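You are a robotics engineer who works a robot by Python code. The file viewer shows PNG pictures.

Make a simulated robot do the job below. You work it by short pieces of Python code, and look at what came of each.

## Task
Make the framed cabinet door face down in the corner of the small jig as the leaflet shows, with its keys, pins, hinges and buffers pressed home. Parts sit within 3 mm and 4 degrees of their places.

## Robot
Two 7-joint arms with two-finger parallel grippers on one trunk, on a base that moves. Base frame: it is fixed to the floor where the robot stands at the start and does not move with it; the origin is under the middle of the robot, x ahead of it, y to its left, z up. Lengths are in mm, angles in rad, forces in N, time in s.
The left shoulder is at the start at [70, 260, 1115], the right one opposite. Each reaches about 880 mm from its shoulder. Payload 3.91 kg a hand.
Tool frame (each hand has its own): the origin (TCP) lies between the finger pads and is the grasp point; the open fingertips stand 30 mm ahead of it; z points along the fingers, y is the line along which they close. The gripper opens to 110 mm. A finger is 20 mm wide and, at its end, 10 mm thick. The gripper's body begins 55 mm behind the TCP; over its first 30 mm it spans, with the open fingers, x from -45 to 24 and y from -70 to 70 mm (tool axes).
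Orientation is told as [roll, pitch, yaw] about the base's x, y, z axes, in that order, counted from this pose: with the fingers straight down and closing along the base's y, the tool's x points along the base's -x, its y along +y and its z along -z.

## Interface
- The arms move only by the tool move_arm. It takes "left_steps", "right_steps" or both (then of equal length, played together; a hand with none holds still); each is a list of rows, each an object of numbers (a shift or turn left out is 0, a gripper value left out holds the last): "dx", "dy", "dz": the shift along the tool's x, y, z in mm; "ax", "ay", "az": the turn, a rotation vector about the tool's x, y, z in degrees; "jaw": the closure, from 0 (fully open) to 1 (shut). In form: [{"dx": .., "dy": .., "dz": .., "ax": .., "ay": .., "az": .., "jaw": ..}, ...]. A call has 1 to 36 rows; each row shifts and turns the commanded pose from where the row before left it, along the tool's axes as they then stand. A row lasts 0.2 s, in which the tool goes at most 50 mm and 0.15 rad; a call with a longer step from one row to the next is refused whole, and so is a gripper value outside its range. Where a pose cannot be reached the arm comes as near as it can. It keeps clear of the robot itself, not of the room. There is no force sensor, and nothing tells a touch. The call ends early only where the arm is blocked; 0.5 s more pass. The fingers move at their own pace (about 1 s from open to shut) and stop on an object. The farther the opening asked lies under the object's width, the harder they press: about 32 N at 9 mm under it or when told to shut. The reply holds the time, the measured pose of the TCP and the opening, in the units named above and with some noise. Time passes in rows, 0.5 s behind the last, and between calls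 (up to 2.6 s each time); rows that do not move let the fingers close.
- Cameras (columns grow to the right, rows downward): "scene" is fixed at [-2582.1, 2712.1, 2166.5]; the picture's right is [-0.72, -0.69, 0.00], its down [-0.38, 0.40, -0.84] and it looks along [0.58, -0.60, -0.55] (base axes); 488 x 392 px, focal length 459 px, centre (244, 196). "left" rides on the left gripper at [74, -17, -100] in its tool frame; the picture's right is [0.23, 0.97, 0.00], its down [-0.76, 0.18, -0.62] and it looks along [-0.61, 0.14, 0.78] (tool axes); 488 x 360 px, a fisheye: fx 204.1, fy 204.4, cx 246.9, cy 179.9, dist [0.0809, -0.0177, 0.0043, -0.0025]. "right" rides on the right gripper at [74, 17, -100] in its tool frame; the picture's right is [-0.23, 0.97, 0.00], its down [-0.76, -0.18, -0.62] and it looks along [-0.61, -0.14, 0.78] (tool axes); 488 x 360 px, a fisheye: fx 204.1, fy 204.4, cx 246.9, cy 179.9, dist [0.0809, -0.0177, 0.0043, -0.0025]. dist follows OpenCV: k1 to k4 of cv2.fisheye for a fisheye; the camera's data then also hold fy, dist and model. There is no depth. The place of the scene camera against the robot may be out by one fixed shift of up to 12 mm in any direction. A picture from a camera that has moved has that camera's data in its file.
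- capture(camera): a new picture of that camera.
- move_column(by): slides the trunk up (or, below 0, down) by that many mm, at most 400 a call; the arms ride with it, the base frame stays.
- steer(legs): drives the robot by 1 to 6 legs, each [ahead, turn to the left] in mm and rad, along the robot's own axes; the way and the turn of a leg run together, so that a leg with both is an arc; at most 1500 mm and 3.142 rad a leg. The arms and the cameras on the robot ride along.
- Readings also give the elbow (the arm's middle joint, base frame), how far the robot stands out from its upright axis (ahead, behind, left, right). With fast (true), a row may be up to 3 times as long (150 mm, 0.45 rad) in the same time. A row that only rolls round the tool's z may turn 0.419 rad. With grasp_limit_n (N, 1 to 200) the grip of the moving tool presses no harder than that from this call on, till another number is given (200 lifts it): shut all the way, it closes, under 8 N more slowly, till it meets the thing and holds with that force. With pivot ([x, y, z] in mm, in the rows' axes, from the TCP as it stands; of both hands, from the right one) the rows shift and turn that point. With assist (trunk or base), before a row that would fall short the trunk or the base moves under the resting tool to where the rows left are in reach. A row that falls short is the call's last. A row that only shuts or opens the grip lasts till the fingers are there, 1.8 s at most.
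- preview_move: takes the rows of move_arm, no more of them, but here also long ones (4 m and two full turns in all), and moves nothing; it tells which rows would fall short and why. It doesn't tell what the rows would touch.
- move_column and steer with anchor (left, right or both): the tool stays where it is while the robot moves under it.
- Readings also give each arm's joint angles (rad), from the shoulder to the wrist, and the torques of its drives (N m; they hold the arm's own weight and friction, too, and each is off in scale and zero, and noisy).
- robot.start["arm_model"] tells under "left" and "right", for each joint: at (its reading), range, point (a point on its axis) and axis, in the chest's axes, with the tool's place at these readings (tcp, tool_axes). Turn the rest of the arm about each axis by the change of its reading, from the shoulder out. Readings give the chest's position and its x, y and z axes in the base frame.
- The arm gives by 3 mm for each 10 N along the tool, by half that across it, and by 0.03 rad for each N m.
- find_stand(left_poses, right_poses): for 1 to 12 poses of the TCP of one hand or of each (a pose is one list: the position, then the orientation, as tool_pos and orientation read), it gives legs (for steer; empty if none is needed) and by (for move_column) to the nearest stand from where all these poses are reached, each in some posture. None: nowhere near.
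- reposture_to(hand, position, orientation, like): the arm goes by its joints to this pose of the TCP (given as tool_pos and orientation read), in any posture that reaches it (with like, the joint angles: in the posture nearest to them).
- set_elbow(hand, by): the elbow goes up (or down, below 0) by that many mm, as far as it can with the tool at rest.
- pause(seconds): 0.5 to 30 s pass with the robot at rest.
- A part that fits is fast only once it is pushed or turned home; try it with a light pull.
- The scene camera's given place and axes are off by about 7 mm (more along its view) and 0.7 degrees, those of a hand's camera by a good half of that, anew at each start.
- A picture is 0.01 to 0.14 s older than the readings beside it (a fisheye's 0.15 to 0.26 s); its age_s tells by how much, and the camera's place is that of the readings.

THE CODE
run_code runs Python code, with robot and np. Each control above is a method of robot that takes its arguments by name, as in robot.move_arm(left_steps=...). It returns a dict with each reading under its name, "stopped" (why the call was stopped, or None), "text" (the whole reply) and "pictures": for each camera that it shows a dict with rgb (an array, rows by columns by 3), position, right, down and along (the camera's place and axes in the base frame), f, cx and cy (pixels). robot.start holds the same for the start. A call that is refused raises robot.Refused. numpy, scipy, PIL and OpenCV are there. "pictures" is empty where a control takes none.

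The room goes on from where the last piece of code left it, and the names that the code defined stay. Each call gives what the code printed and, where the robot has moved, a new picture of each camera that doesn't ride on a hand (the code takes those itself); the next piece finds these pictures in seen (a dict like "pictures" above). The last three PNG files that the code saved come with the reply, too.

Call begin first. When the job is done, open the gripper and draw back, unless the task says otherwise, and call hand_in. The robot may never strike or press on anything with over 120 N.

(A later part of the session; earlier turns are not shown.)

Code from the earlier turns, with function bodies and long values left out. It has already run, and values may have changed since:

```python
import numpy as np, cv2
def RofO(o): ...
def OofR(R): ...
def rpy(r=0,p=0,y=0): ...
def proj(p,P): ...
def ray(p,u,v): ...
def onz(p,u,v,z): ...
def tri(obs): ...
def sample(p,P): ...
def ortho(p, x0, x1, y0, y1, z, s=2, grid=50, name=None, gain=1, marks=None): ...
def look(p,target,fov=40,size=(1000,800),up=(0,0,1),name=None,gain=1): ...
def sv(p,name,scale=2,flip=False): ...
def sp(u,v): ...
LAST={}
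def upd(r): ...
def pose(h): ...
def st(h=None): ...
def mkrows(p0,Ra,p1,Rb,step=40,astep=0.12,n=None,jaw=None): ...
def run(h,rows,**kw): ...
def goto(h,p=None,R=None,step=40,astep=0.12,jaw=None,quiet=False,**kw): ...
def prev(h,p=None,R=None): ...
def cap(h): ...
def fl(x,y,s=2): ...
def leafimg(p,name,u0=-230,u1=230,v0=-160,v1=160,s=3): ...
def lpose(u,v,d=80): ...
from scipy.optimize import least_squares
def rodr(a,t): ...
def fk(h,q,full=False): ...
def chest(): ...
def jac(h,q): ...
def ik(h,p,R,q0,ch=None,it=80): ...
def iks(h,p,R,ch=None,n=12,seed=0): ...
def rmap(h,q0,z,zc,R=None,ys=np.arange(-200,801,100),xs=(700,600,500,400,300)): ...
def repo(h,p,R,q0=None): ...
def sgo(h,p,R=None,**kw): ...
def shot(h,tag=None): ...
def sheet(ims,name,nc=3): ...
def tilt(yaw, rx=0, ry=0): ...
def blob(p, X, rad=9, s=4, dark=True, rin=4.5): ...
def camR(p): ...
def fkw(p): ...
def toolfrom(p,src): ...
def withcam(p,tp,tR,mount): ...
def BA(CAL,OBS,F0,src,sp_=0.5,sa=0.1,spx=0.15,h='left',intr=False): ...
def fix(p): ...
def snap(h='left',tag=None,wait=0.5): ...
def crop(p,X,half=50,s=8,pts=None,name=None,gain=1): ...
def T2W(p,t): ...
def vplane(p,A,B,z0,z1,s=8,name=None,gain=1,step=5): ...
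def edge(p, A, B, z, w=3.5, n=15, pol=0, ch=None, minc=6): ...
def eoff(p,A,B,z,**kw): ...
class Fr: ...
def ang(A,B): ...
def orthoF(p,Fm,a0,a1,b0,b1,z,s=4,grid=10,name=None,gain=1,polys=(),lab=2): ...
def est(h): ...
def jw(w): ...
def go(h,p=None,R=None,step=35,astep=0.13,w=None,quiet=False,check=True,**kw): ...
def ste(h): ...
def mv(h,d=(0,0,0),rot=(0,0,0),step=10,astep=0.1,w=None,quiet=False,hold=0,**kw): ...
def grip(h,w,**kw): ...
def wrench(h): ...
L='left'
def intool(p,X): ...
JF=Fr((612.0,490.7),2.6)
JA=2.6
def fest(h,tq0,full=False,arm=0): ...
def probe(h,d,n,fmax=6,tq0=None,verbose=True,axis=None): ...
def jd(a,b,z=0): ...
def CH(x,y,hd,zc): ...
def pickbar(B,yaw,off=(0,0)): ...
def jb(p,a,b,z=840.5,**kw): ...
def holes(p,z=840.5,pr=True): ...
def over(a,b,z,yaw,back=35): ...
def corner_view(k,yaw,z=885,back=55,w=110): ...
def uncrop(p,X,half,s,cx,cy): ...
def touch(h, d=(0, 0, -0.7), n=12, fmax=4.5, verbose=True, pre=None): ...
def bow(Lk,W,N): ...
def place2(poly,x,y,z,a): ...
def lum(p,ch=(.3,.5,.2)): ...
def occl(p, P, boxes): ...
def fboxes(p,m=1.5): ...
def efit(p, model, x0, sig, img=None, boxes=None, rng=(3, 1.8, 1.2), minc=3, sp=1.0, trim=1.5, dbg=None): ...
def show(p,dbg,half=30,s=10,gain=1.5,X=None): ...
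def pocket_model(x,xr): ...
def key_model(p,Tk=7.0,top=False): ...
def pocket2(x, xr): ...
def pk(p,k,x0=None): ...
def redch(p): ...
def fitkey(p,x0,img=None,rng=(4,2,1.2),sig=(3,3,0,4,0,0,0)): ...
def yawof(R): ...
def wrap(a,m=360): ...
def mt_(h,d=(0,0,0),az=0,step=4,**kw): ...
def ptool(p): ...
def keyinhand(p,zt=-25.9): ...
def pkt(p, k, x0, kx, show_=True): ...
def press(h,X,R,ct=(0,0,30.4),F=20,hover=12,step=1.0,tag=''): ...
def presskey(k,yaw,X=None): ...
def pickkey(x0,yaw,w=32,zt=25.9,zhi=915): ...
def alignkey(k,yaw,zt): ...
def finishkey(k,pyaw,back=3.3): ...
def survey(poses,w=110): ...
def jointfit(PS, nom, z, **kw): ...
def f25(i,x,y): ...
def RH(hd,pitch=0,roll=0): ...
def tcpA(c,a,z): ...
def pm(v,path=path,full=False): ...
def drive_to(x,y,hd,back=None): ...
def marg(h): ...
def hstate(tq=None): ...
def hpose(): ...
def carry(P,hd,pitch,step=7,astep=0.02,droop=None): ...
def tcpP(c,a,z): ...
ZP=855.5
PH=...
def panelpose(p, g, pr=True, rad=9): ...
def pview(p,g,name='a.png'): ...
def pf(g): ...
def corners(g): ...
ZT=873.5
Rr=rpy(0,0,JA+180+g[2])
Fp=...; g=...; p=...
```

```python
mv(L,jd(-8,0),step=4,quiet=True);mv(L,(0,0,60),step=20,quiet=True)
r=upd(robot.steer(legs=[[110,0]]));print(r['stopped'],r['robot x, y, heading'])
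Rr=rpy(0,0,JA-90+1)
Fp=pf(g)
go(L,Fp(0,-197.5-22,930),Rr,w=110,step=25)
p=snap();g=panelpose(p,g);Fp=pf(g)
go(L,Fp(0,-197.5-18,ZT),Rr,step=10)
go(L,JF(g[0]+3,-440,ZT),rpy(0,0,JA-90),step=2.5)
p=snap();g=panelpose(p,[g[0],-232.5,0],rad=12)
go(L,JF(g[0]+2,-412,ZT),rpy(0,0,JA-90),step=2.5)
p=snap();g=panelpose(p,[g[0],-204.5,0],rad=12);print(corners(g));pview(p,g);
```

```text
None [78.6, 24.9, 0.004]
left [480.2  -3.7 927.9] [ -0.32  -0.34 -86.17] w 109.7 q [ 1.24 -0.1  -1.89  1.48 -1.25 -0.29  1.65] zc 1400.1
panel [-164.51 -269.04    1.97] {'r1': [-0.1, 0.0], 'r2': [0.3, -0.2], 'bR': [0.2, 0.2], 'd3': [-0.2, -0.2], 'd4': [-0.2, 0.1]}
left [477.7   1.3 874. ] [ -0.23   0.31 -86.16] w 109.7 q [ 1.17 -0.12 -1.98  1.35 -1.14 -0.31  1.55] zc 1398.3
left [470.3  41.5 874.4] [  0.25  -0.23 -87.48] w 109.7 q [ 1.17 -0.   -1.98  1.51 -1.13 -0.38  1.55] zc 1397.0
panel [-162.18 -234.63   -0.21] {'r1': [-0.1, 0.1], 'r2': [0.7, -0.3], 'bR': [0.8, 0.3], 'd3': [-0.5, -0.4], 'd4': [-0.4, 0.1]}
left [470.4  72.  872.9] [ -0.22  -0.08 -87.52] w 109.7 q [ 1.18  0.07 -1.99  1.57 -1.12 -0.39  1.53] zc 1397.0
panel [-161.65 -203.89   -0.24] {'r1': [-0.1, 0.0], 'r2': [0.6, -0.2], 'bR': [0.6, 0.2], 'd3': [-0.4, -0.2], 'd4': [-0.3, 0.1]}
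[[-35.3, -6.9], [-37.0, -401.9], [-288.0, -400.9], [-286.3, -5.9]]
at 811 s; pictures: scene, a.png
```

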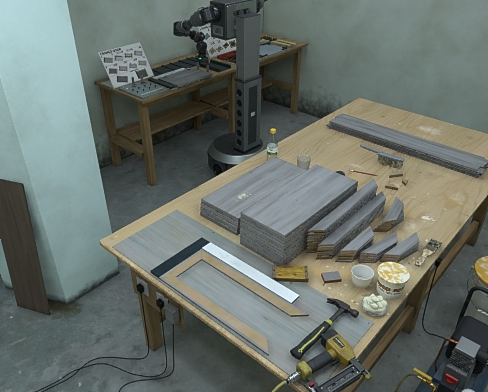

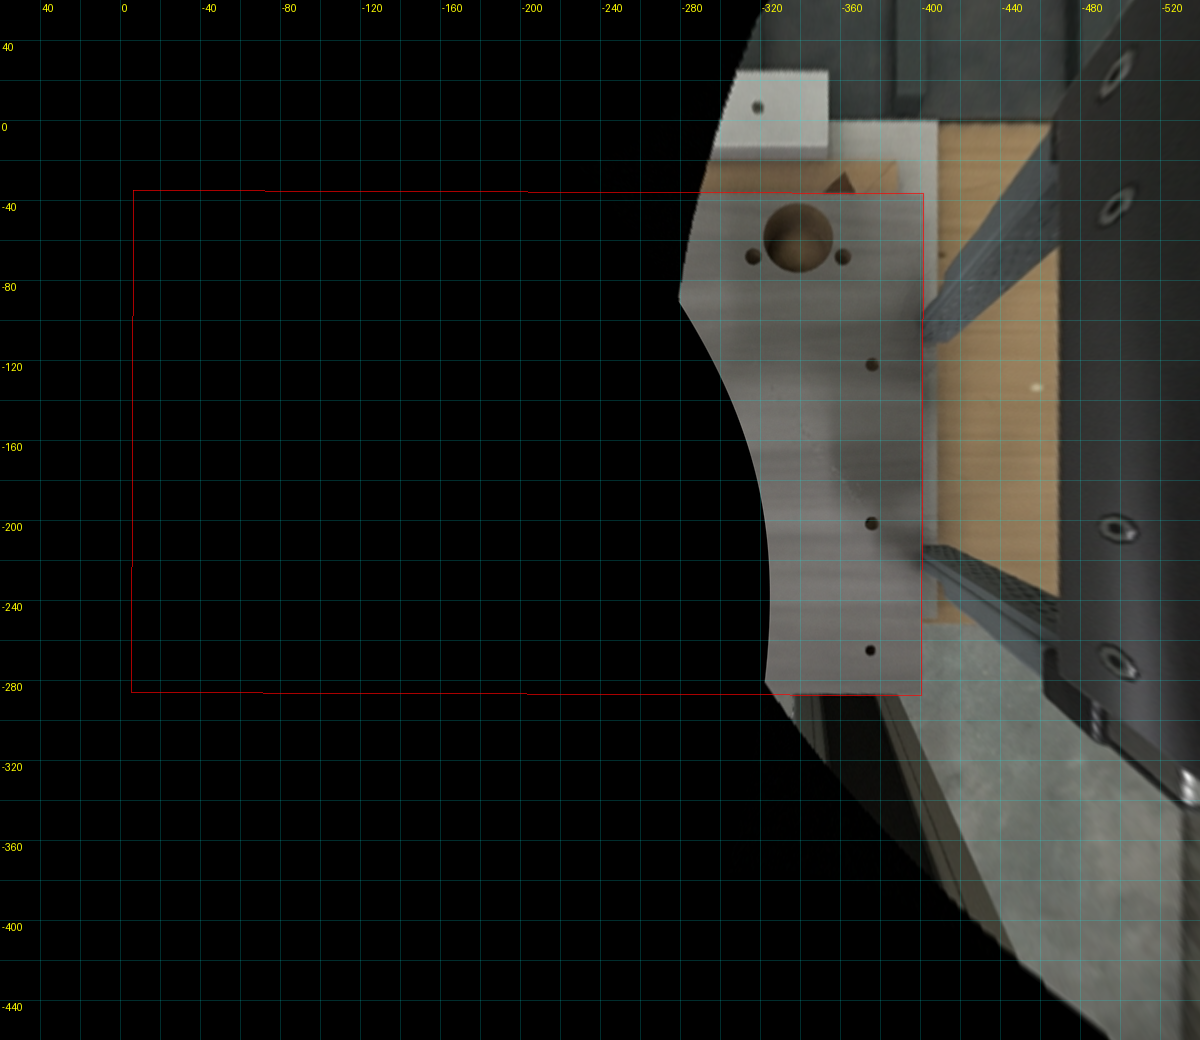

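```python
mv(L,jd(0,-6),step=3,quiet=True);mv(L,(0,0,45),step=15,quiet=True)
go(L,JF(-75,-300,915),rpy(0,0,JA-180),step=25)
p=snap();a=orthoF(p,JF,-70,20,-410,-100,840.5,4.5);print(jb(p,-25.5,-267.5,rin=3.5),jb(p,20,-317,846.5))
Rr=rpy(0,0,JA-180)
go(L,JF(-308,-204,915),Rr,step=25)
go(L,JF(-305,-204,ZT),Rr,step=10)
go(L,JF(-267,-203,ZT),Rr,step=2.5)
p=snap();g=panelpose(p,[-131.5,-204,0],rad=12);print(corners(g));a.save('a.png')
```

```text
left [550.2 187.5 915.6] [  -0.17   -0.02 -177.58] w 109.7 q [ 1.41  0.29 -2.16  1.61 -0.94 -0.18 -0.22] zc 1398.7
None [  19.81 -317.13]
left [313.6 274.  915.1] [  -0.16    0.08 -177.24] w 109.7 q [ 1.16  0.57 -2.22  2.31 -1.1  -0.83  0.13] zc 1402.4
left [316.5 272.6 873.7] [   0.49   -0.03 -177.22] w 109.7 q [ 1.05  0.62 -2.18  2.17 -0.95 -0.84 -0.12] zc 1402.4
left [353.7 276.1 874. ] [  -0.32   -0.13 -177.45] w 109.7 q [ 1.13  0.62 -2.16  2.11 -0.96 -0.73 -0.15] zc 1396.8
panel [-132.18 -203.77   -0.11] {'n1': [-0.0, -0.1], 'n2': [0.0, 0.3], 'r2': [0.2, -0.2], 'bL': [-0.0, -0.5], 'bR': [-0.2, 0.5]}
[[-6.3, -6.5], [-7.1, -401.5], [-258.1, -401.0], [-257.3, -6.0]]
at 826 s; pictures: scene, a.png
```

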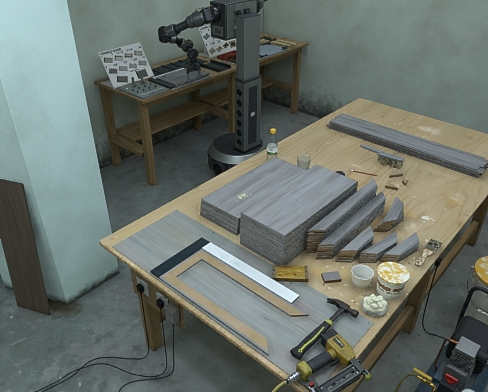

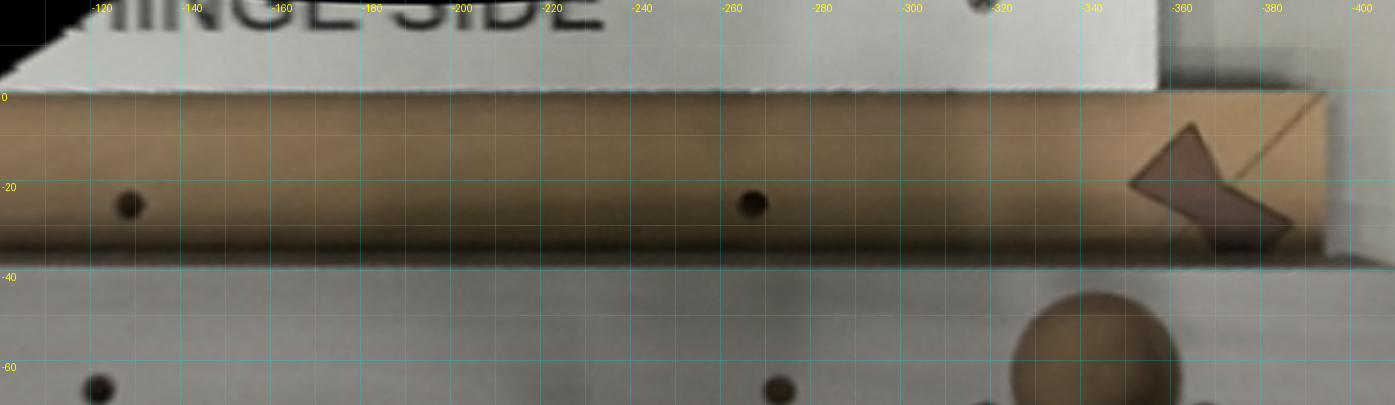

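```python
def pushx(y=-197.5,start=-268,fmax=9,n=22,z=864):
    Rr=rpy(0,0,JA-180)
    go(L,JF(start-6,y,905),Rr,w=110,step=25,quiet=True);go(L,JF(start-5,y,z),Rr,step=10,quiet=True)
    tq=np.array(LAST['left_joint torques']);go(L,JF(start,y,z),Rr,step=2,quiet=True)
    pushit(jd(0.7,0),tq,fmax,n);p=snap();g=panelpose(p,[-125.5,-200,0]);mv(L,jd(-9,0),step=3,quiet=True);mv(L,(0,0,45),step=15,quiet=True);return g
def pushy(x=-125.5,start=-412,fmax=9,n=22,z=864):
    Rr=rpy(0,0,JA-90)
    go(L,JF(x,start-6,905),Rr,w=110,step=25,quiet=True);go(L,JF(x,start-5,z),Rr,step=10,quiet=True)
    tq=np.array(LAST['left_joint torques']);go(L,JF(x,start,z),Rr,step=2,quiet=True)
    pushit(jd(0,0.7),tq,fmax,n);p=snap();g=panelpose(p,[-125.5,-198,0]);mv(L,jd(0,-9),step=3,quiet=True);mv(L,(0,0,45),step=15,quiet=True);return g
def pushit(d,tq,fmax,n):
    u=d/np.linalg.norm(d);out=[];R=est(L)[1];t=R.T@d;Z=[]
    for i in range(n):
        r=run(L,[dict(dx=float(t[0]),dy=float(t[1]),dz=float(t[2]))]);p,_=est(L);F=-fest(L,tq)@u;z=(p-np.r_[JF.o,0])@u;Z.append(z);out.append('%.1f/%.1f'%(z,F))
        if r['stopped'] or F>fmax or (len(Z)>6 and Z[-1]-Z[-7]<0.8): break
    print(' '.join(out))
mv(L,jd(-5,0),step=3,quiet=True)
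g=pushx(y=-202,start=-267,fmax=8)
go(L,JF(-200,-350,930),rpy(0,0,JA-130),step=25,quiet=True)
g=pushy(start=-411.5,fmax=10)
```

```text
-267.7/3.5 -267.3/2.1 -267.4/3.6 -266.6/5.3 -266.7/5.4 -265.5/4.3 -264.1/3.8 -264.1/4.4 -261.6/4.6 -261.5/4.6 -262.0/6.5 -261.7/7.3 -262.3/8.5
panel [-126.62 -203.74    0.05] {'n1': [0.0, -0.5], 'n2': [0.1, 0.5], 'bL': [-0.1, -1.4], 'bR': [-0.1, 1.5]}
-411.1/2.5 -411.4/3.8 -411.6/4.5 -409.7/3.7 -408.7/3.7 -408.6/3.9 -408.0/3.4 -408.2/4.8 -406.6/4.1 -405.3/4.0 -405.8/4.9 -405.6/5.7 -405.5/7.3 -405.4/7.0 -405.3/9.3 -405.2/9.6
panel [-127.31 -197.63    0.01] {'r1': [-0.0, 0.0], 'r2': [0.2, -0.3], 'bR': [-0.1, 0.2], 'd3': [-0.1, -0.0], 'd4': [-0.0, 0.1]}
at 853 s; pictures: scene
```

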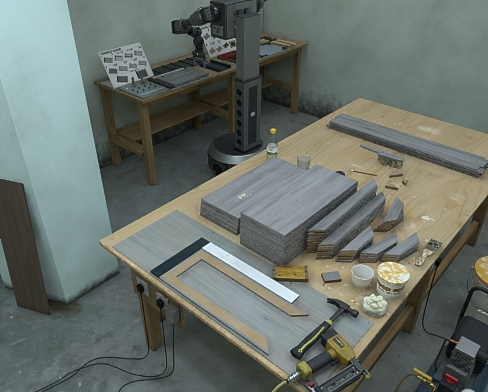

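```python
go(L,JF(-250,-320,930),rpy(0,0,JA-130),step=25,quiet=True)
g=pushx(y=-197.5,start=-264,fmax=9)
GP=np.array([-125.5,-197.5])
def holeview(k,yaw=JA-180,z=895):
    R=rpy(0,0,yaw);X=JF(*(GP+PH[k]),ZP);P=X-R@np.array([73.3,-16.1,0]);P[2]=z
    go(L,P,R,step=25,quiet=True,w=60);p=snap();b=blob(p,X);print(k,None if b is None else JF.inv(b)-GP-PH[k],(p['position']-(X if b is None else b)).round(1))
    return p,crop(p,X if b is None else b,10,16,gain=2.5)
ims=[holeview(k)[1] for k in ('n1','n2','r2','r1','h2','h1','l1','l2')]
sheet(ims,'a.png',4)
```

```text
-263.9/0.2 -263.2/0.3 -263.0/0.6 -263.0/2.9 -262.6/2.7 -262.8/4.4 -262.6/4.7 -262.4/4.7
panel [-126.7  -198.44   -0.07] {'n1': [0.0, -0.3], 'n2': [0.1, 0.4], 'bL': [-0.1, -0.9], 'bR': [-0.1, 0.5]}
n1 [-2.04  0.48] [  1.7   0.7 141.5]
n2 [-1.41 -0.3 ] [  3.3  -1.  141.1]
r2 [-1.11  0.74] [  1.    0.6 140.3]
r1 [-0.96  0.17] [  1.6   0.2 140.6]
h2 [-0.1   0.01] [  0.6  -0.6 141.5]
h1 [-0.78 -0.11] [  0.4  -1.2 142.1]
l1 [-1.39  0.17] [ -0.1   0.9 139.8]
l2 [-1.74  0.41] [  2.9  -0.1 142. ]
at 880 s; pictures: scene, a.png
```

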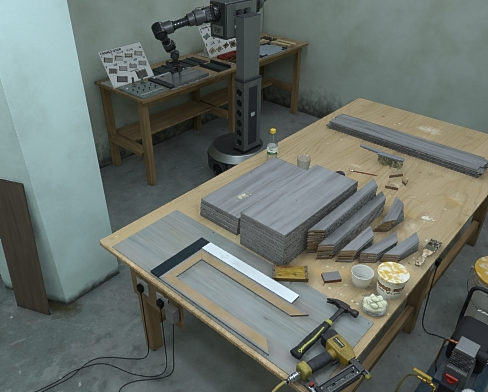

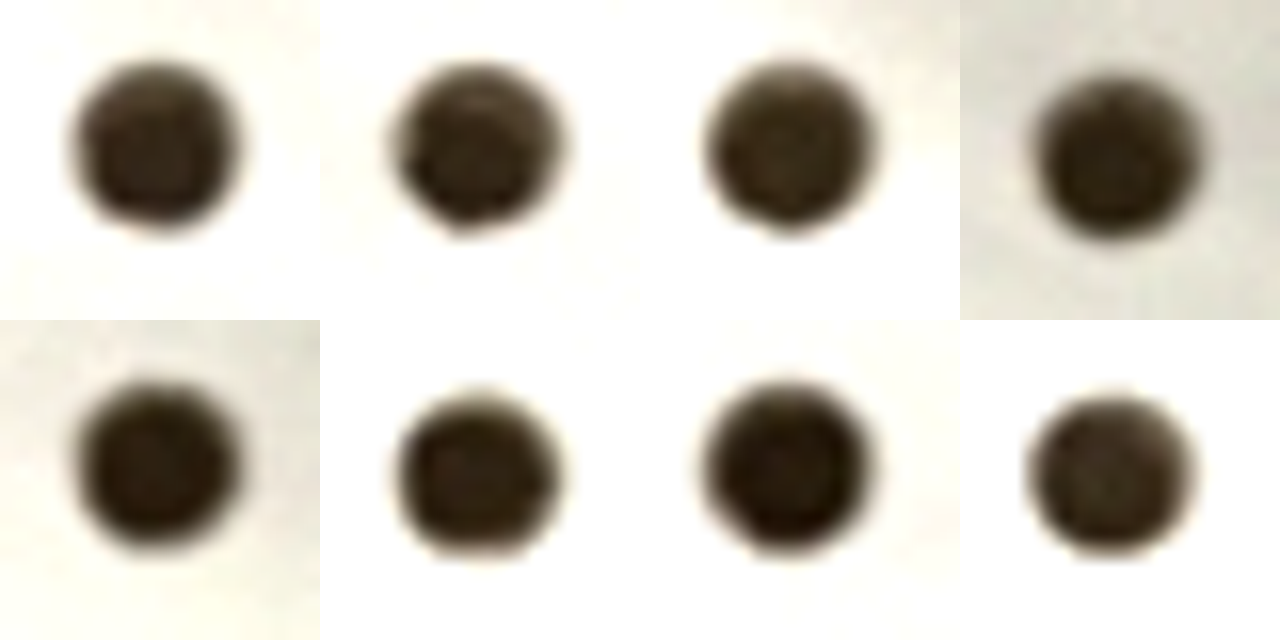

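```python
ims=[]
for c,yaw in (((-251,-395),JA+45-360),((-251,-10),JA-20),((-10,-395),JA+90-360)):
    X=JF(*c,842);R=rpy(0,0,yaw)
    try:
        mv(L,(0,0,30),step=15,quiet=True)
        if yaw<-200 and LAST['left_joint angles'][6]>0.5: go(L,None,rpy(0,0,-180),quiet=True)
        if yaw>-100 and LAST['left_joint angles'][6]<0: go(L,JF(-200,-200,930),rpy(0,0,-160),quiet=True)
        go(L,X+[0,0,58]+R[:,0]*5,R,step=25,quiet=True,w=110)
    except RuntimeError as ex: print(ex);continue
    p=snap();ims.append(crop(p,X,40,8,gain=1.8));print(LAST['left_joint angles'])
sheet(ims,'a.png',2)
```

```text
[1.227, 0.002, -2.133, 1.929, -1.164, -0.517, -1.965]
[0.986, 1.26, -1.862, 2.026, -0.826, -0.501, 1.857]
[1.295, 0.007, -2.016, 1.061, -1.054, -0.035, -1.984]
at 907 s; pictures: scene, a.png
```

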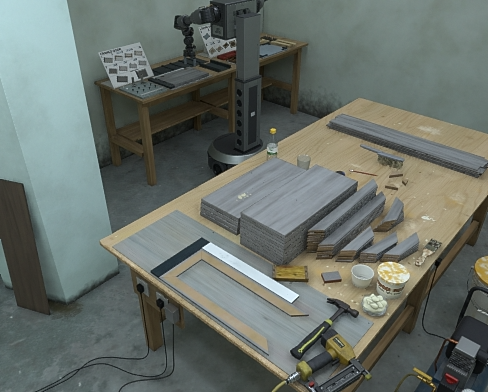

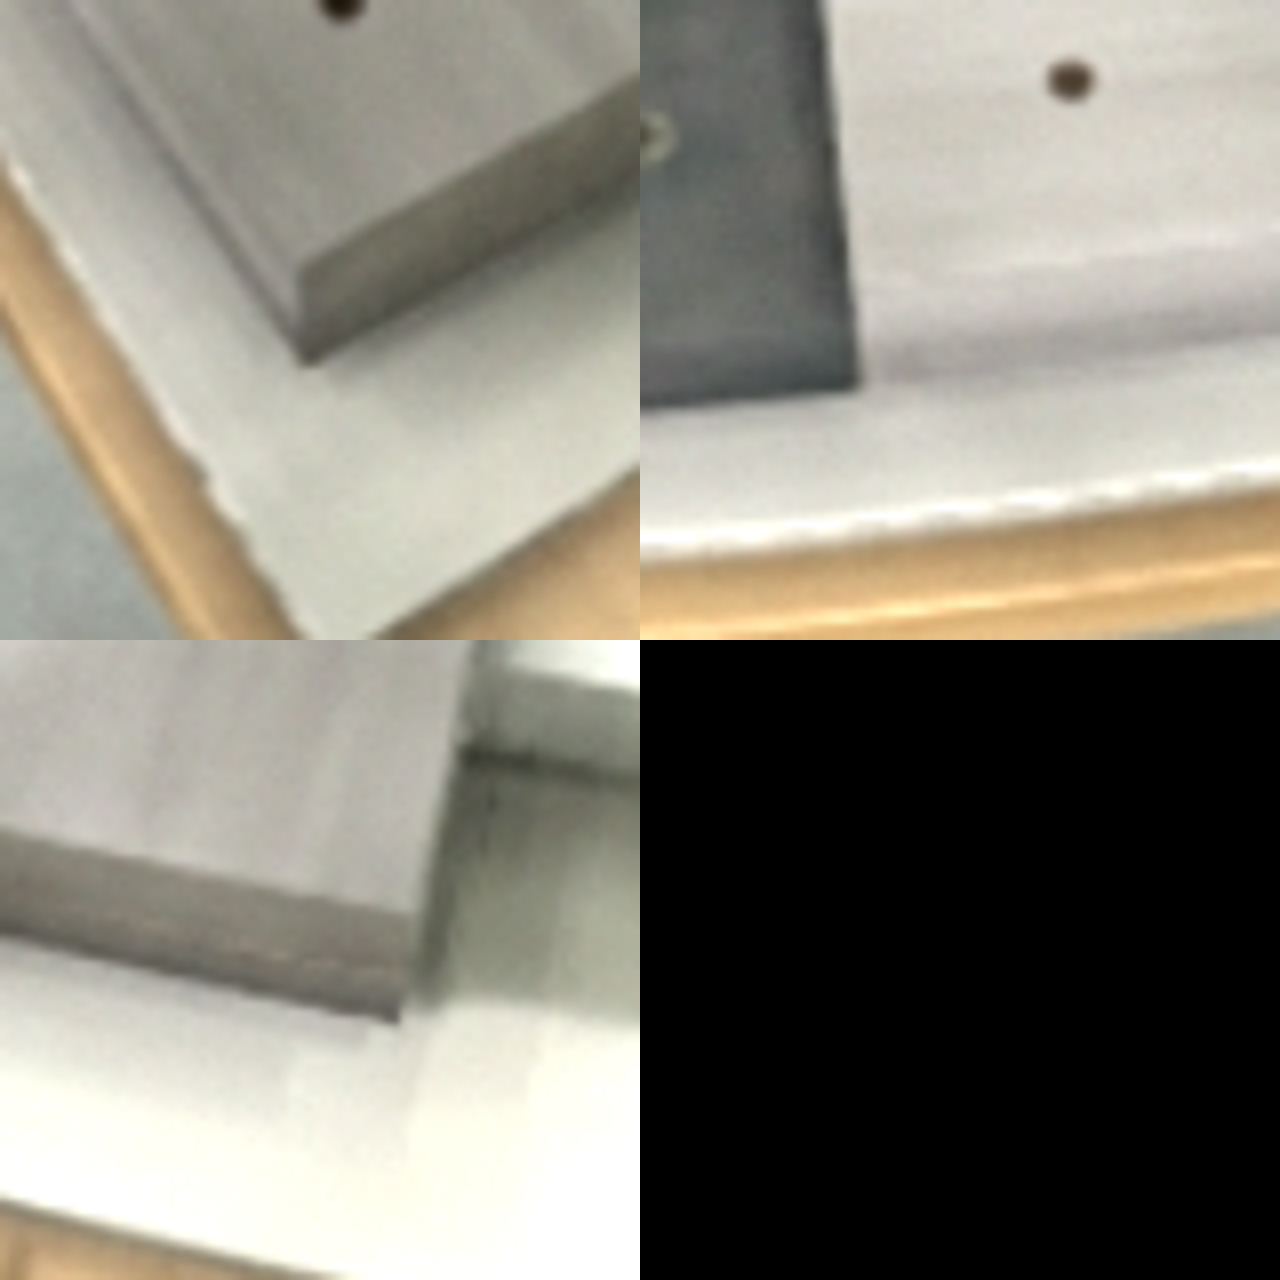

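```python
mv(L,(0,0,60),step=20,quiet=True)
go(L,[480,300,1040],rpy(0,0,-170),step=30)
r=upd(robot.steer(legs=[[-120,0]]))
drive_to(120,90,0,back=False)
go(L,[470,560,960],rpy(0,0,-90),step=30)
PN=[]
for P,R in [([455,600,905],rpy(0,0,-90)),([450,630,900],rpy(0,0,0)),([425,630,895],rpy(0,-40,0))]:
    go(L,P,R,step=25);PN.append(snap())
sheet([crop(p,[463,600,848],26,12,gain=2.2) for p in PN]+[crop(PN[2],[460,659,848],26,12,gain=2.2)],'a.png',2)
```

```text
left [ 479.6  302.5 1040.1] [  -0.04    0.3  -170.41] w 110.0 q [ 1.54  0.74 -1.96  2.17 -1.24 -0.25 -0.01] zc 1404.7
None [119.3, 92.7, 0.386]
None [119.3, 91.3, 0.003]
left [469.4 559.1 961.3] [  0.04   0.3  -89.71] w 110.0 q [ 1.29  1.24 -1.94  1.94 -1.   -0.31  0.64] zc 1406.3
left [455.2 599.8 904. ] [  0.26  -0.11 -90.42] w 110.0 q [ 1.15  1.26 -1.95  1.78 -0.81 -0.27  0.43] zc 1398.9
left [451.3 629.  900.3] [-0.02  0.17  0.38] w 110.0 q [ 1.02  1.3  -1.79  1.7  -0.84 -0.23  1.91] zc 1398.4
left [424.7 629.4 894.4] [ -0.33 -39.7    0.03] w 110.0 q [ 0.58  1.4  -2.02  1.81  0.6  -0.37  1.41] zc 1402.5
at 928 s; pictures: scene, a.png
```

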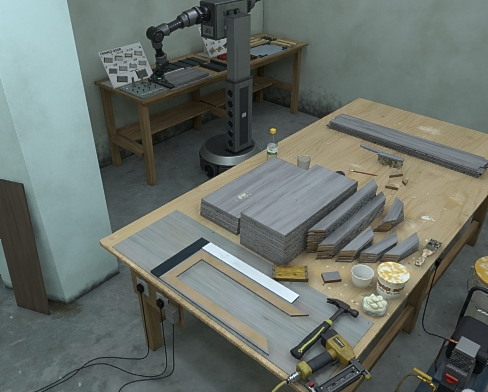

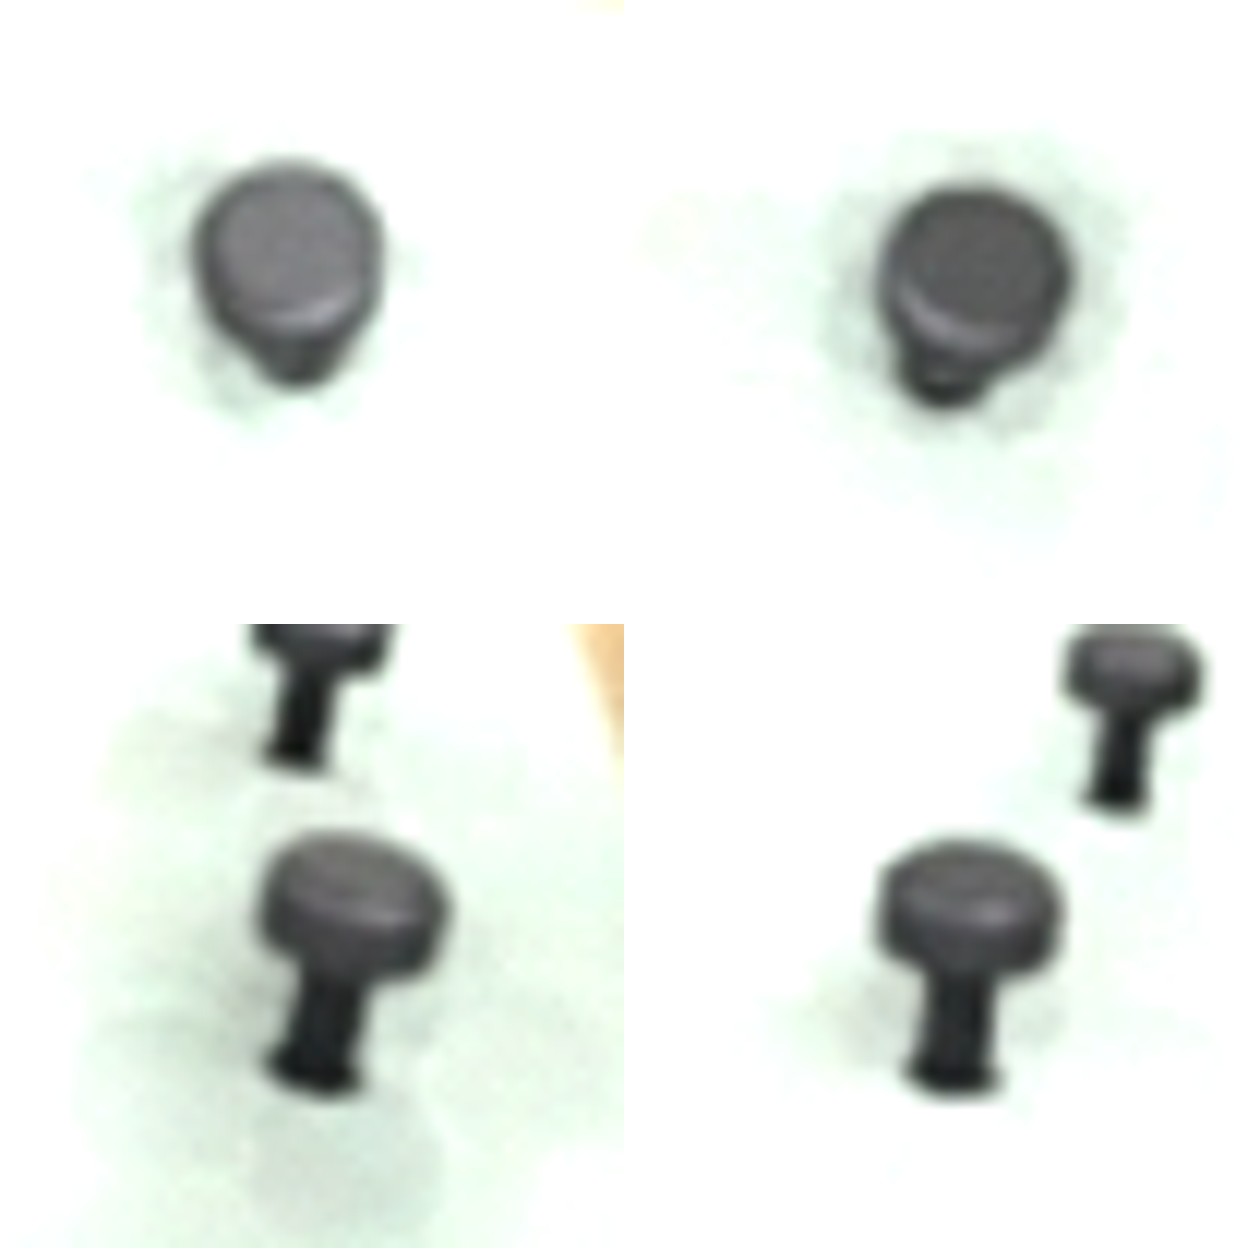

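```python
src10='''
def rev_pts(prof,top,tx,ty,n=28):
    # prof: [(r,depth)], axis from top going down, leaning by tx,ty (foot shift per unit depth)
    a=np.linspace(0,2*np.pi,n,endpoint=False);ax=np.array([tx,ty,-1.]);ax/=np.linalg.norm(ax);e1=np.cross([0,1,0],-ax);e1/=np.linalg.norm(e1);e2=np.cross(-ax,e1)
    return np.concatenate([np.array(top)+d*ax+r*(np.cos(a)[:,None]*e1+np.sin(a)[:,None]*e2) for r,d in prof])
def sil_model(p,parts,pol=1,zmin=None,use=None,marg=1.0):
    cache={}
    def m(x,xr):
        key=tuple(xr)
        if key not in cache:
            Pr=parts(xr);UV=[proj(p,P).astype(np.float32) for P in Pr];H=[cv2.convexHull(u,returnPoints=False,clockwise=True)[:,0] for u in UV];S_=[]
            for k,h in enumerate(H):
                if use is not None and k not in use: continue
                for i,j in zip(h,np.roll(h,-1)):
                    n=max(1,int(np.linalg.norm(Pr[k][i]-Pr[k][j])/0.9))
                    for s in range(n):
                        t=(s+.5)/n;M=Pr[k][i]*(1-t)+Pr[k][j]*t;u=proj(p,M)
                        if zmin is not None and M[2]<zmin: continue
                        if any(k2!=k and cv2.pointPolygonTest(UV[k2][H[k2]],(float(u[0]),float(u[1])),True)>-marg for k2 in range(len(H))): continue
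                        S_.append((k,i,j,t))
            cache[key]=S_
        P=parts(x);out=[]
        for k,i,j,t in cache[key]:
            d=P[k][j]-P[k][i];M=P[k][i]+d*t;d=d/np.linalg.norm(d);out.append((M-0.3*d,M+0.3*d,pol))
        return out
    return m
def pin_parts(x):
    # x: X,Y,Ztop,tx,ty,Rhead,Hhead,Rstem,Ltotal
    R,H,r,Lt=x[5:9]
    return [rev_pts([(R-1.0,0),(R-0.3,0.3),(R,1.0),(R,H)],x[:3],x[3],x[4]),rev_pts([(r,H),(r,Lt-1.0),(r-0.7,Lt)],x[:3],x[3],x[4])]
def sfit(p,model,x0,sig,**kw):
    kw.setdefault('trim',0.0);kw.setdefault('sp',1.0)
    def m2(x,xr): return [((A+B)/2,(A+B)/2+(B-A),pl) for A,B,pl in model(x,xr)]
    return efit(p,m2,x0,sig,**kw)
'''
open('h10.py','w').write(src10); exec(src10)
ims=[]
for X0 in ([463,600],[460.3,659.5]):
    obs=[]
    for p in PN:
        x0=[*X0,855,0,0,6.6,5,2.5,18];b=None
        dbg={};x=sfit(p,sil_model(p,pin_parts,zmin=841),x0,[3,3,0,0,0,0,0,0,0],dbg=dbg,rng=(5,3,1.5),minc=10)
        if x is None: continue
        x=sfit(p,sil_model(p,pin_parts,zmin=841),x,[3,3,0,0.05,0.05,0.5,1,0.3,0],dbg=dbg,rng=(1.5,1.2),minc=10)
        print(x,round(dbg['rms'],2),dbg['n']);ims.append(show(p,dbg,half=20,s=11,gain=1.3))
        if dbg['rms']<0.3: obs.append((p,*proj(p,x[:3])))
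    if len(obs)>1: print(tri(obs))
sheet(ims,'a.png',3)
```

```text
[464.75 598.27 855.     0.     0.     6.65   5.52   2.5   18.  ] 0.09 33
[463.36 597.26 855.    -0.    -0.     6.69   5.05   2.5   18.  ] 0.15 34
[457.85 597.83 855.     0.13  -0.01   6.4    4.39   2.59  18.  ] 0.1 43
(array([465.26, 596.88, 851.73]), [0.24, 0.03, 0.21])
[462.16 657.04 855.    -0.01   0.01   6.7    5.59   2.5   18.  ] 0.1 38
[460.8  656.05 855.    -0.01   0.02   6.67   5.05   2.5   18.  ] 0.11 34
[455.19 654.96 855.     0.1    0.02   6.46   4.27   2.59  18.  ] 0.1 43
(array([462.64, 656.87, 851.64]), [0.22, 0.15, 0.12])
at 928 s; pictures: a.png
```

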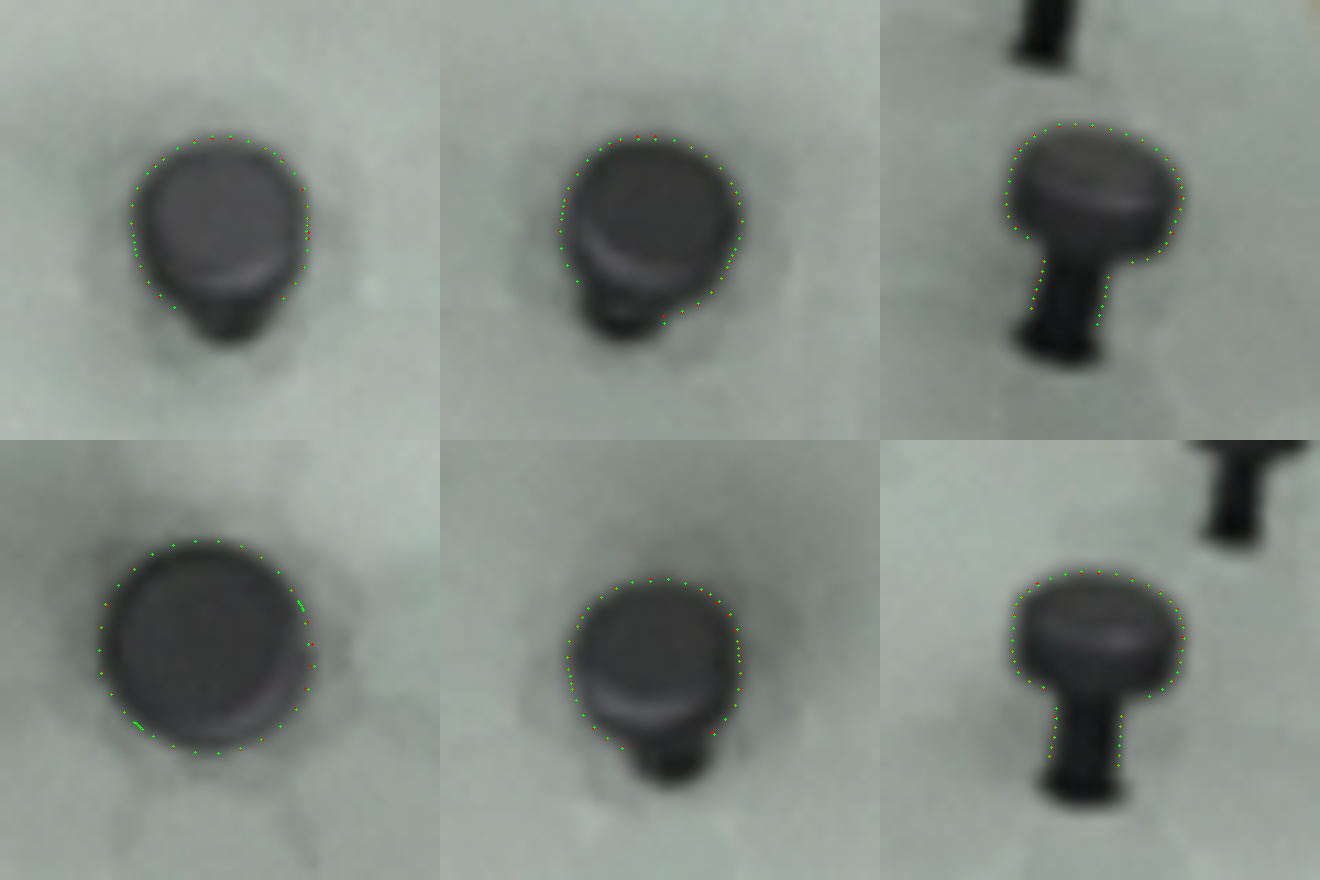

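```python
PD=[6.8,4.7,2.65]
PIN0=Fr((465.3,596.9),JA);PINS=[PIN0(60*i,60*j) for i in (0,1) for j in range(4)]
def fitpin(p,X,z=851.7,rng=(6,4,2,1.2)):
    dbg={};x=sfit(p,sil_model(p,pin_parts,zmin=845,use=[0]),[*X[:2],z,0,0,*PD,15],[3,3,0,0,0,0,0,0,0],dbg=dbg,rng=rng,minc=8);return x,dbg
def pickround(X,ztop,yaw,fit,zt=24.0,w=26,zhi=925,lim=20,lift=30):
    Rr=rpy(0,0,yaw)
    go(L,[X[0],X[1],zhi],Rr,w=w,step=25,quiet=True)
    go(L,[X[0],X[1],ztop+38],Rr,step=10,quiet=True)
    p=snap();x,dbg=fit(p,X);t=intool(p,x[:3]);print(x[:3],round(dbg['rms'],2),dbg['n'],t);a=show(p,dbg,half=30,s=7)
    assert dbg['n']>14 and dbg['rms']<0.45 and np.abs(t[:2]).max()<5
    mt_(L,(t[0],t[1],t[2]-zt-3))
    for it in range(4):
        p=snap();x,dbg=fit(p,T2W(p,[0,0,zt+3 if it==0 else zt]),rng=(4,2,1.2));t=intool(p,x[:3]);print(t)
        if it>0 and np.abs(t[:2]).max()<0.6: break
        mt_(L,(t[0]*0.7,t[1]*0.7,t[2]-zt if it==0 else 0))
    b=show(p,dbg,half=30,s=7);assert np.abs(t[:2]).max()<1.3
    z=[t[2]+ztop,est(L)[0][2]];grip(L,0,grasp_limit_n=lim);z.append(est(L)[0][2])
    tq=np.array(LAST['left_joint torques']);mv(L,(0,0,3),step=1,quiet=True);print('F',fest(L,tq).round(1))
    mv(L,(0,0,15),step=2.5,quiet=True);mv(L,(0,0,lift),step=10)
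    p=snap();c=crop(p,T2W(p,[0,0,34]),30,7,gain=1.5);sheet([a,b,c],'a.png');return np.mean(z)-ztop
go(L,[440,600,930],rpy(0,0,-30),step=25,quiet=True)
zt=pickround(PINS[0],851.7,JA-90,fitpin);print(zt)
```

```text
[465.89 596.6  851.7 ] 0.22 34 [-0.35  0.64 38.13]
[ 0.07 -0.99 26.84]
[-0.03  0.34 23.92]
grip 12.8
F [ 0.5  0.1 -3.1]
left [464.6 595.2 923.3] [  0.05  -0.17 -87.29] w 12.8 q [ 1.14  1.27 -1.84  1.81 -0.92 -0.27  0.51] zc 1397.0
23.881621172383575
at 942 s; pictures: scene, a.png
```

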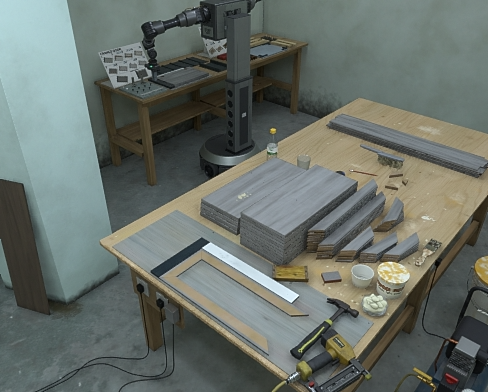

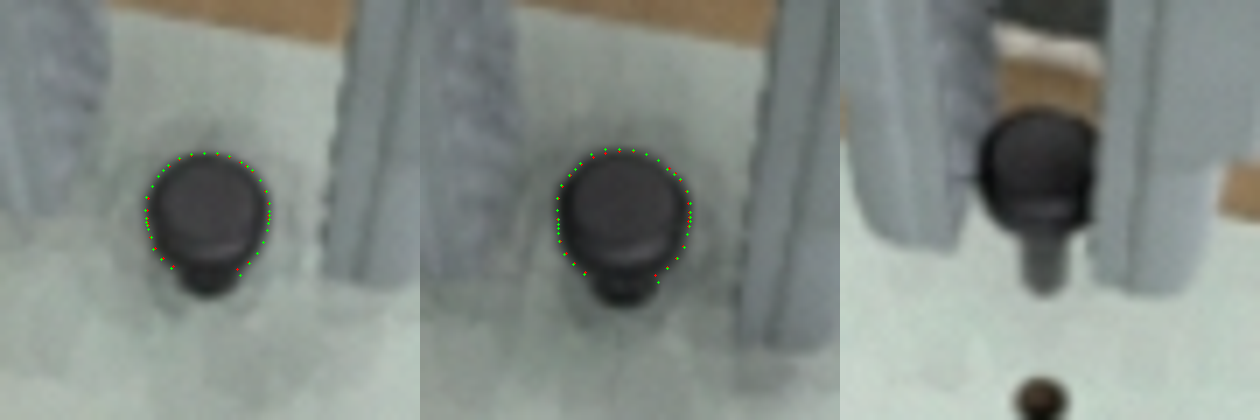

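```python
def pininhand(p,zt,Lt=None,L0=25):
    q=ptool(p);dbg={};bx=fboxes(q,0.3)
    x0=[0,0,-zt,0,0,*PD,L0 if Lt is None else Lt]
    sig=[1.5,1.5,0,0,0.05,0,0,0,6] if Lt is None else [1.5,1.5,0,0.15,0.05,0,0,0,0]
    x=sfit(q,sil_model(q,pin_parts),x0,sig,dbg=dbg,boxes=bx,rng=(3,2.5,1.5,1.2),minc=6)
    ax=np.array([x[3],x[4],-1]);ax/=np.linalg.norm(ax);tip=(x[:3]+ax*x[8])*[1,-1,-1]
    print('pin',x[[0,1,3,4,8]].round(3),'tip',tip,round(dbg['rms'],2),dbg['n']);return tip,x,show(q,dbg,half=22,s=11,gain=1.5)
go(L,JF(-125,-90,925),rpy(0,0,JA-90),step=20,quiet=True)
go(L,JF(-125,-90,915),rpy(0,0,JA-90),step=10)
p=snap();tip,x,a=pininhand(p,zt);a.save('a.png')
```

```text
left [490.9 395.  914.8] [ -0.29   0.17 -87.29] w 12.8 q [ 1.16  0.81 -1.85  1.97 -1.13 -0.48  1.14] zc 1397.0
pin [-0.07 -0.42  0.    0.01 27.34] tip [-0.07  0.08 51.21] 0.11 48
at 946 s; pictures: scene, a.png
```

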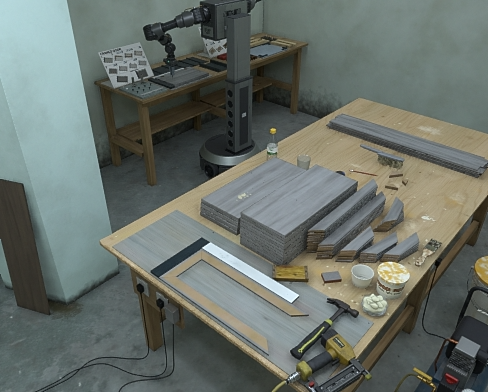

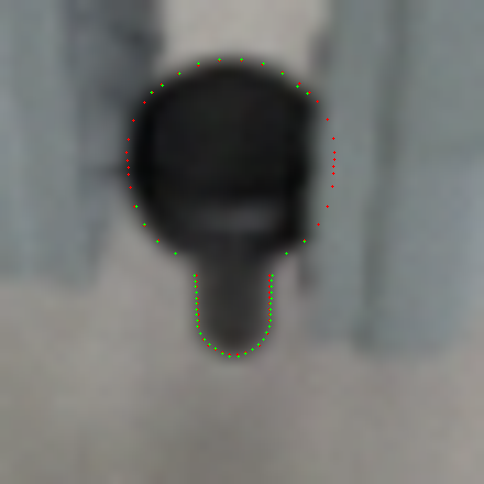

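```python
go(L,JF(-125,-90,910.5),rpy(0,0,JA-90),step=3)
pp,lag,F_=touch(L,(0,0,-0.6),n=14,fmax=3.5)
mv(L,(0,0,10),step=3)
p=snap();tip,x,a=pininhand(p,zt)
```

```text
left [490.4 394.5 911.1] [  0.41   0.22 -87.8 ] w 12.8 q [ 1.15  0.81 -1.85  1.97 -1.12 -0.5   1.12] zc 1397.0
pos/lag/F 910.9/0.2/1.5 909.3/-0.5/-0.4 908.7/-0.6/0.7 907.3/-1.4/0.7 907.3/-0.8/-0.2 906.1/-1.3/0.7 906.2/-0.6/-0.4 905.7/-0.5/2.0 905.7/0.1/2.8 905.7/0.7/1.2 905.7/1.3/7.1 F [0.1 0.4 7.1]
left [489.5 395.7 913.3] [  0.42   0.21 -87.76] w 12.8 q [ 1.15  0.82 -1.84  1.98 -1.13 -0.5   1.13] zc 1397.0
pin [-0.08 -0.44  0.    0.01 27.29] tip [-0.08  0.07 51.17] 0.12 47
at 953 s; pictures: scene
```

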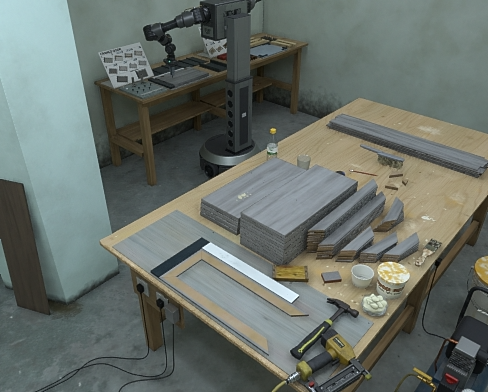

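```python
ZE=854.9
def circ_model(x,xr):
    a=np.linspace(0,2*np.pi,33);P=np.c_[x[0]+x[3]*np.cos(a),x[1]+x[3]*np.sin(a),np.full(33,x[2])];return [(P[i],P[i+1],1) for i in range(32)]
def fithole(p,X,tip,r=3.3,rt=2.9,rng=(3,2,1.2),extra=()):
    bx=fboxes(p,0.5)+[([tip[0]-rt,tip[1]-rt,20],[tip[0]+rt,tip[1]+rt,tip[2]])]+list(extra)
    dbg={};x=sfit(p,circ_model,[X[0],X[1],ZE,r],[3,3,0,0],dbg=dbg,boxes=bx,rng=rng,minc=8)
    if x is None: return None,None,None
    return x[:3],intool(p,x[:3])-tip,dbg
def aligntip(X,tip,yaw,r=3.3,rt=2.9,h1=15,h2=6.5,extra=(),tol=0.45):
    Rr=rpy(0,0,yaw);X=np.r_[X[:2],ZE]
    go(L,X-Rr@tip+[0,0,h1+8],Rr,step=20,astep=0.08,quiet=True);go(L,X-Rr@tip+[0,0,h1],Rr,step=5,quiet=True)
    p=snap();Xh,e,dbg=fithole(p,X,tip,r,rt,rng=(4.5,3,2,1.2),extra=extra);print('hole',JF.inv(Xh),'e',e,round(dbg['rms'],2),dbg['n']);a=show(p,dbg,half=22,s=9,gain=1.5)
    assert dbg['rms']<0.4 and dbg['n']>=16
    mt_(L,(e[0],e[1],e[2]-h2),step=3);e=np.array([0,0,h2])
    for it in range(6):
        p=snap();Xh,e,dbg=fithole(p,T2W(p,tip+e),tip,r,rt,extra=extra);print('   e',e,round(dbg['rms'],2),dbg['n'])
        if np.abs(e[:2]).max()<tol: break
        mt_(L,(e[0]*0.65,e[1]*0.65,0));e=e*[0.35,0.35,1]
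    return e,Xh,[a,show(p,dbg,half=22,s=9,gain=1.5)]
def feed(depth,fmax=9,step=1.0):
    p0,_=est(L);TQ=[np.array(LAST['left_joint torques'])];out=[];n=0
    for i in range(int(depth/step)+8):
        r=run(L,[dict(dz=step)]);n+=1;p,_=est(L);F=fest(L,np.mean(TQ[:3],0));TQ.append(np.array(LAST['left_joint torques']));lag=p[2]-(p0[2]-n*step)
        out.append('%.1f/%.0f'%(p[2],F[2]))
        if r['stopped'] or (F[2]>fmax and lag>0.12*fmax) or lag>2+0.35*fmax: break
    print('z/F',' '.join(out),'lag',round(lag,1),'F',F.round(1));return p,lag,F
tip,x,a=pininhand(p,zt,Lt=27)
k='l1';e,Xh,ims=aligntip(JF(*(GP+PH[k])),tip,JA-90)
mt_(L,(e[0]*0.5,e[1]*0.5,e[2]-2.5))
pp,lag,F_=feed(23,fmax=6)
p=snap();ims.append(crop(p,T2W(p,[0,0,32]),22,9,gain=1.5));sheet(ims,'a.png')
```

```text
pin [-0.1  -0.45  0.01  0.01 27.  ] tip [ 0.07  0.04 50.88] 0.12 47
hole [-87.17 -25.08] e [ 0.87 -0.67 14.32] 0.17 32
   e [ 0.43 -0.08  7.03] 0.23 22
z/F 906.6/1 905.7/1 904.1/-1 903.7/0 902.6/-0 901.8/-0 900.6/-1 899.8/-2 899.7/1 898.7/3 897.7/3 897.3/6 895.8/5 895.6/4 893.8/4 893.4/4 892.2/4 892.0/5 891.6/6 890.3/7 lag 2.3 F [0.9 0.6 7.1]
at 968 s; pictures: scene, a.png
```

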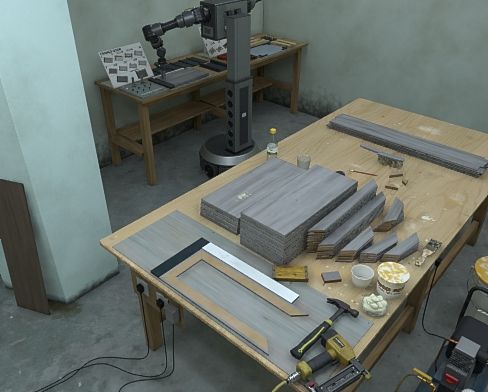

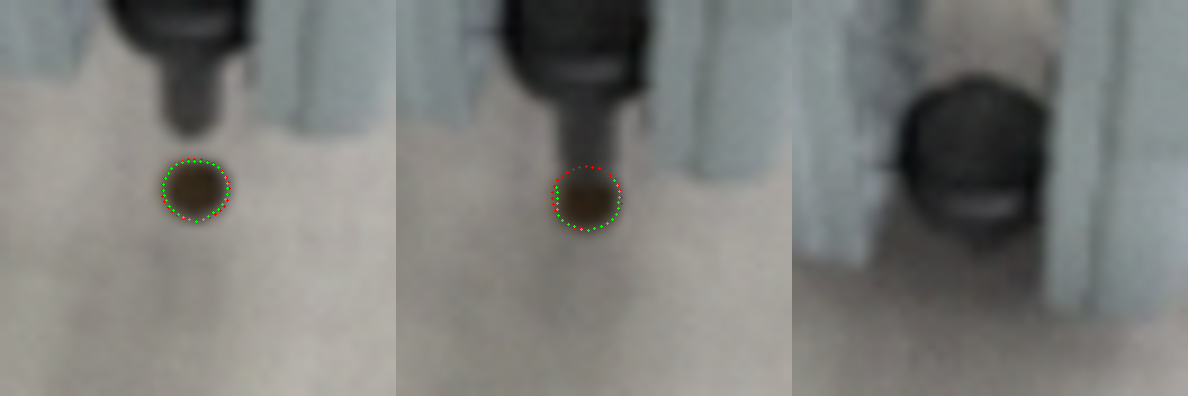

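```python
pp,lag,F_=feed(8,fmax=10)
p=snap();crop(p,T2W(p,[0,0,32]),22,12,gain=1.8,name='a.png');
```

```text
z/F 890.3/1 889.9/3 889.5/1 888.6/5 888.7/5 886.2/2 885.0/3 884.9/6 885.0/4 885.0/9 885.2/11 lag 5.9 F [-0.1  1.5 11.2]
at 972 s; pictures: scene, a.png
```

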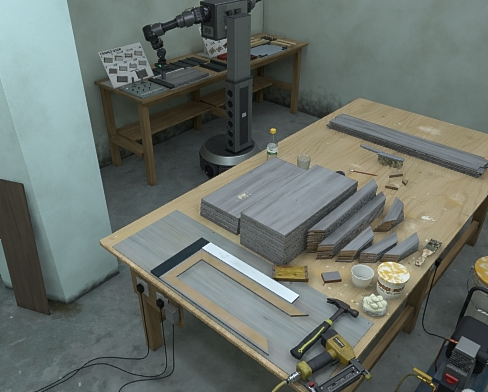

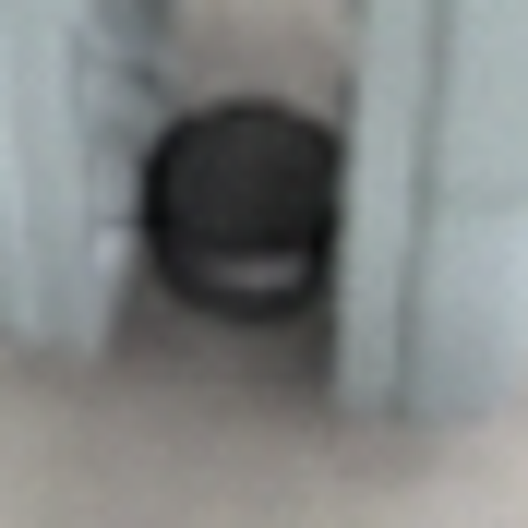

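```python
mt_(L,(0,0,-7),step=3.5);grip(L,22);Xp=T2W(snap(wait=0),[tip[0],tip[1],30]);mv(L,(0,0,18),step=6,quiet=True)
p=snap();a=crop(p,np.r_[Xp[:2],859],22,12,gain=1.8)
press(L,np.r_[Xp[:2],861.1],rpy(0,0,JA-90),ct=(0,0,30),F=30,hover=10)
p=snap();b=crop(p,np.r_[Xp[:2],859],22,12,gain=1.8);sheet([a,b],'a.png')
```

```text
grip 21.7
 tip z/F 863.1/-0 863.2/2 863.4/5 863.4/6 863.1/10 863.0/10 861.3/12 861.0/10 860.9/15 860.9/16 860.6/18 860.8/22 860.7/23 861.3/25 861.2/30 861.3/30 861.4/34 xy err [-0.9 -0.3] None
at 988 s; pictures: scene, a.png
```

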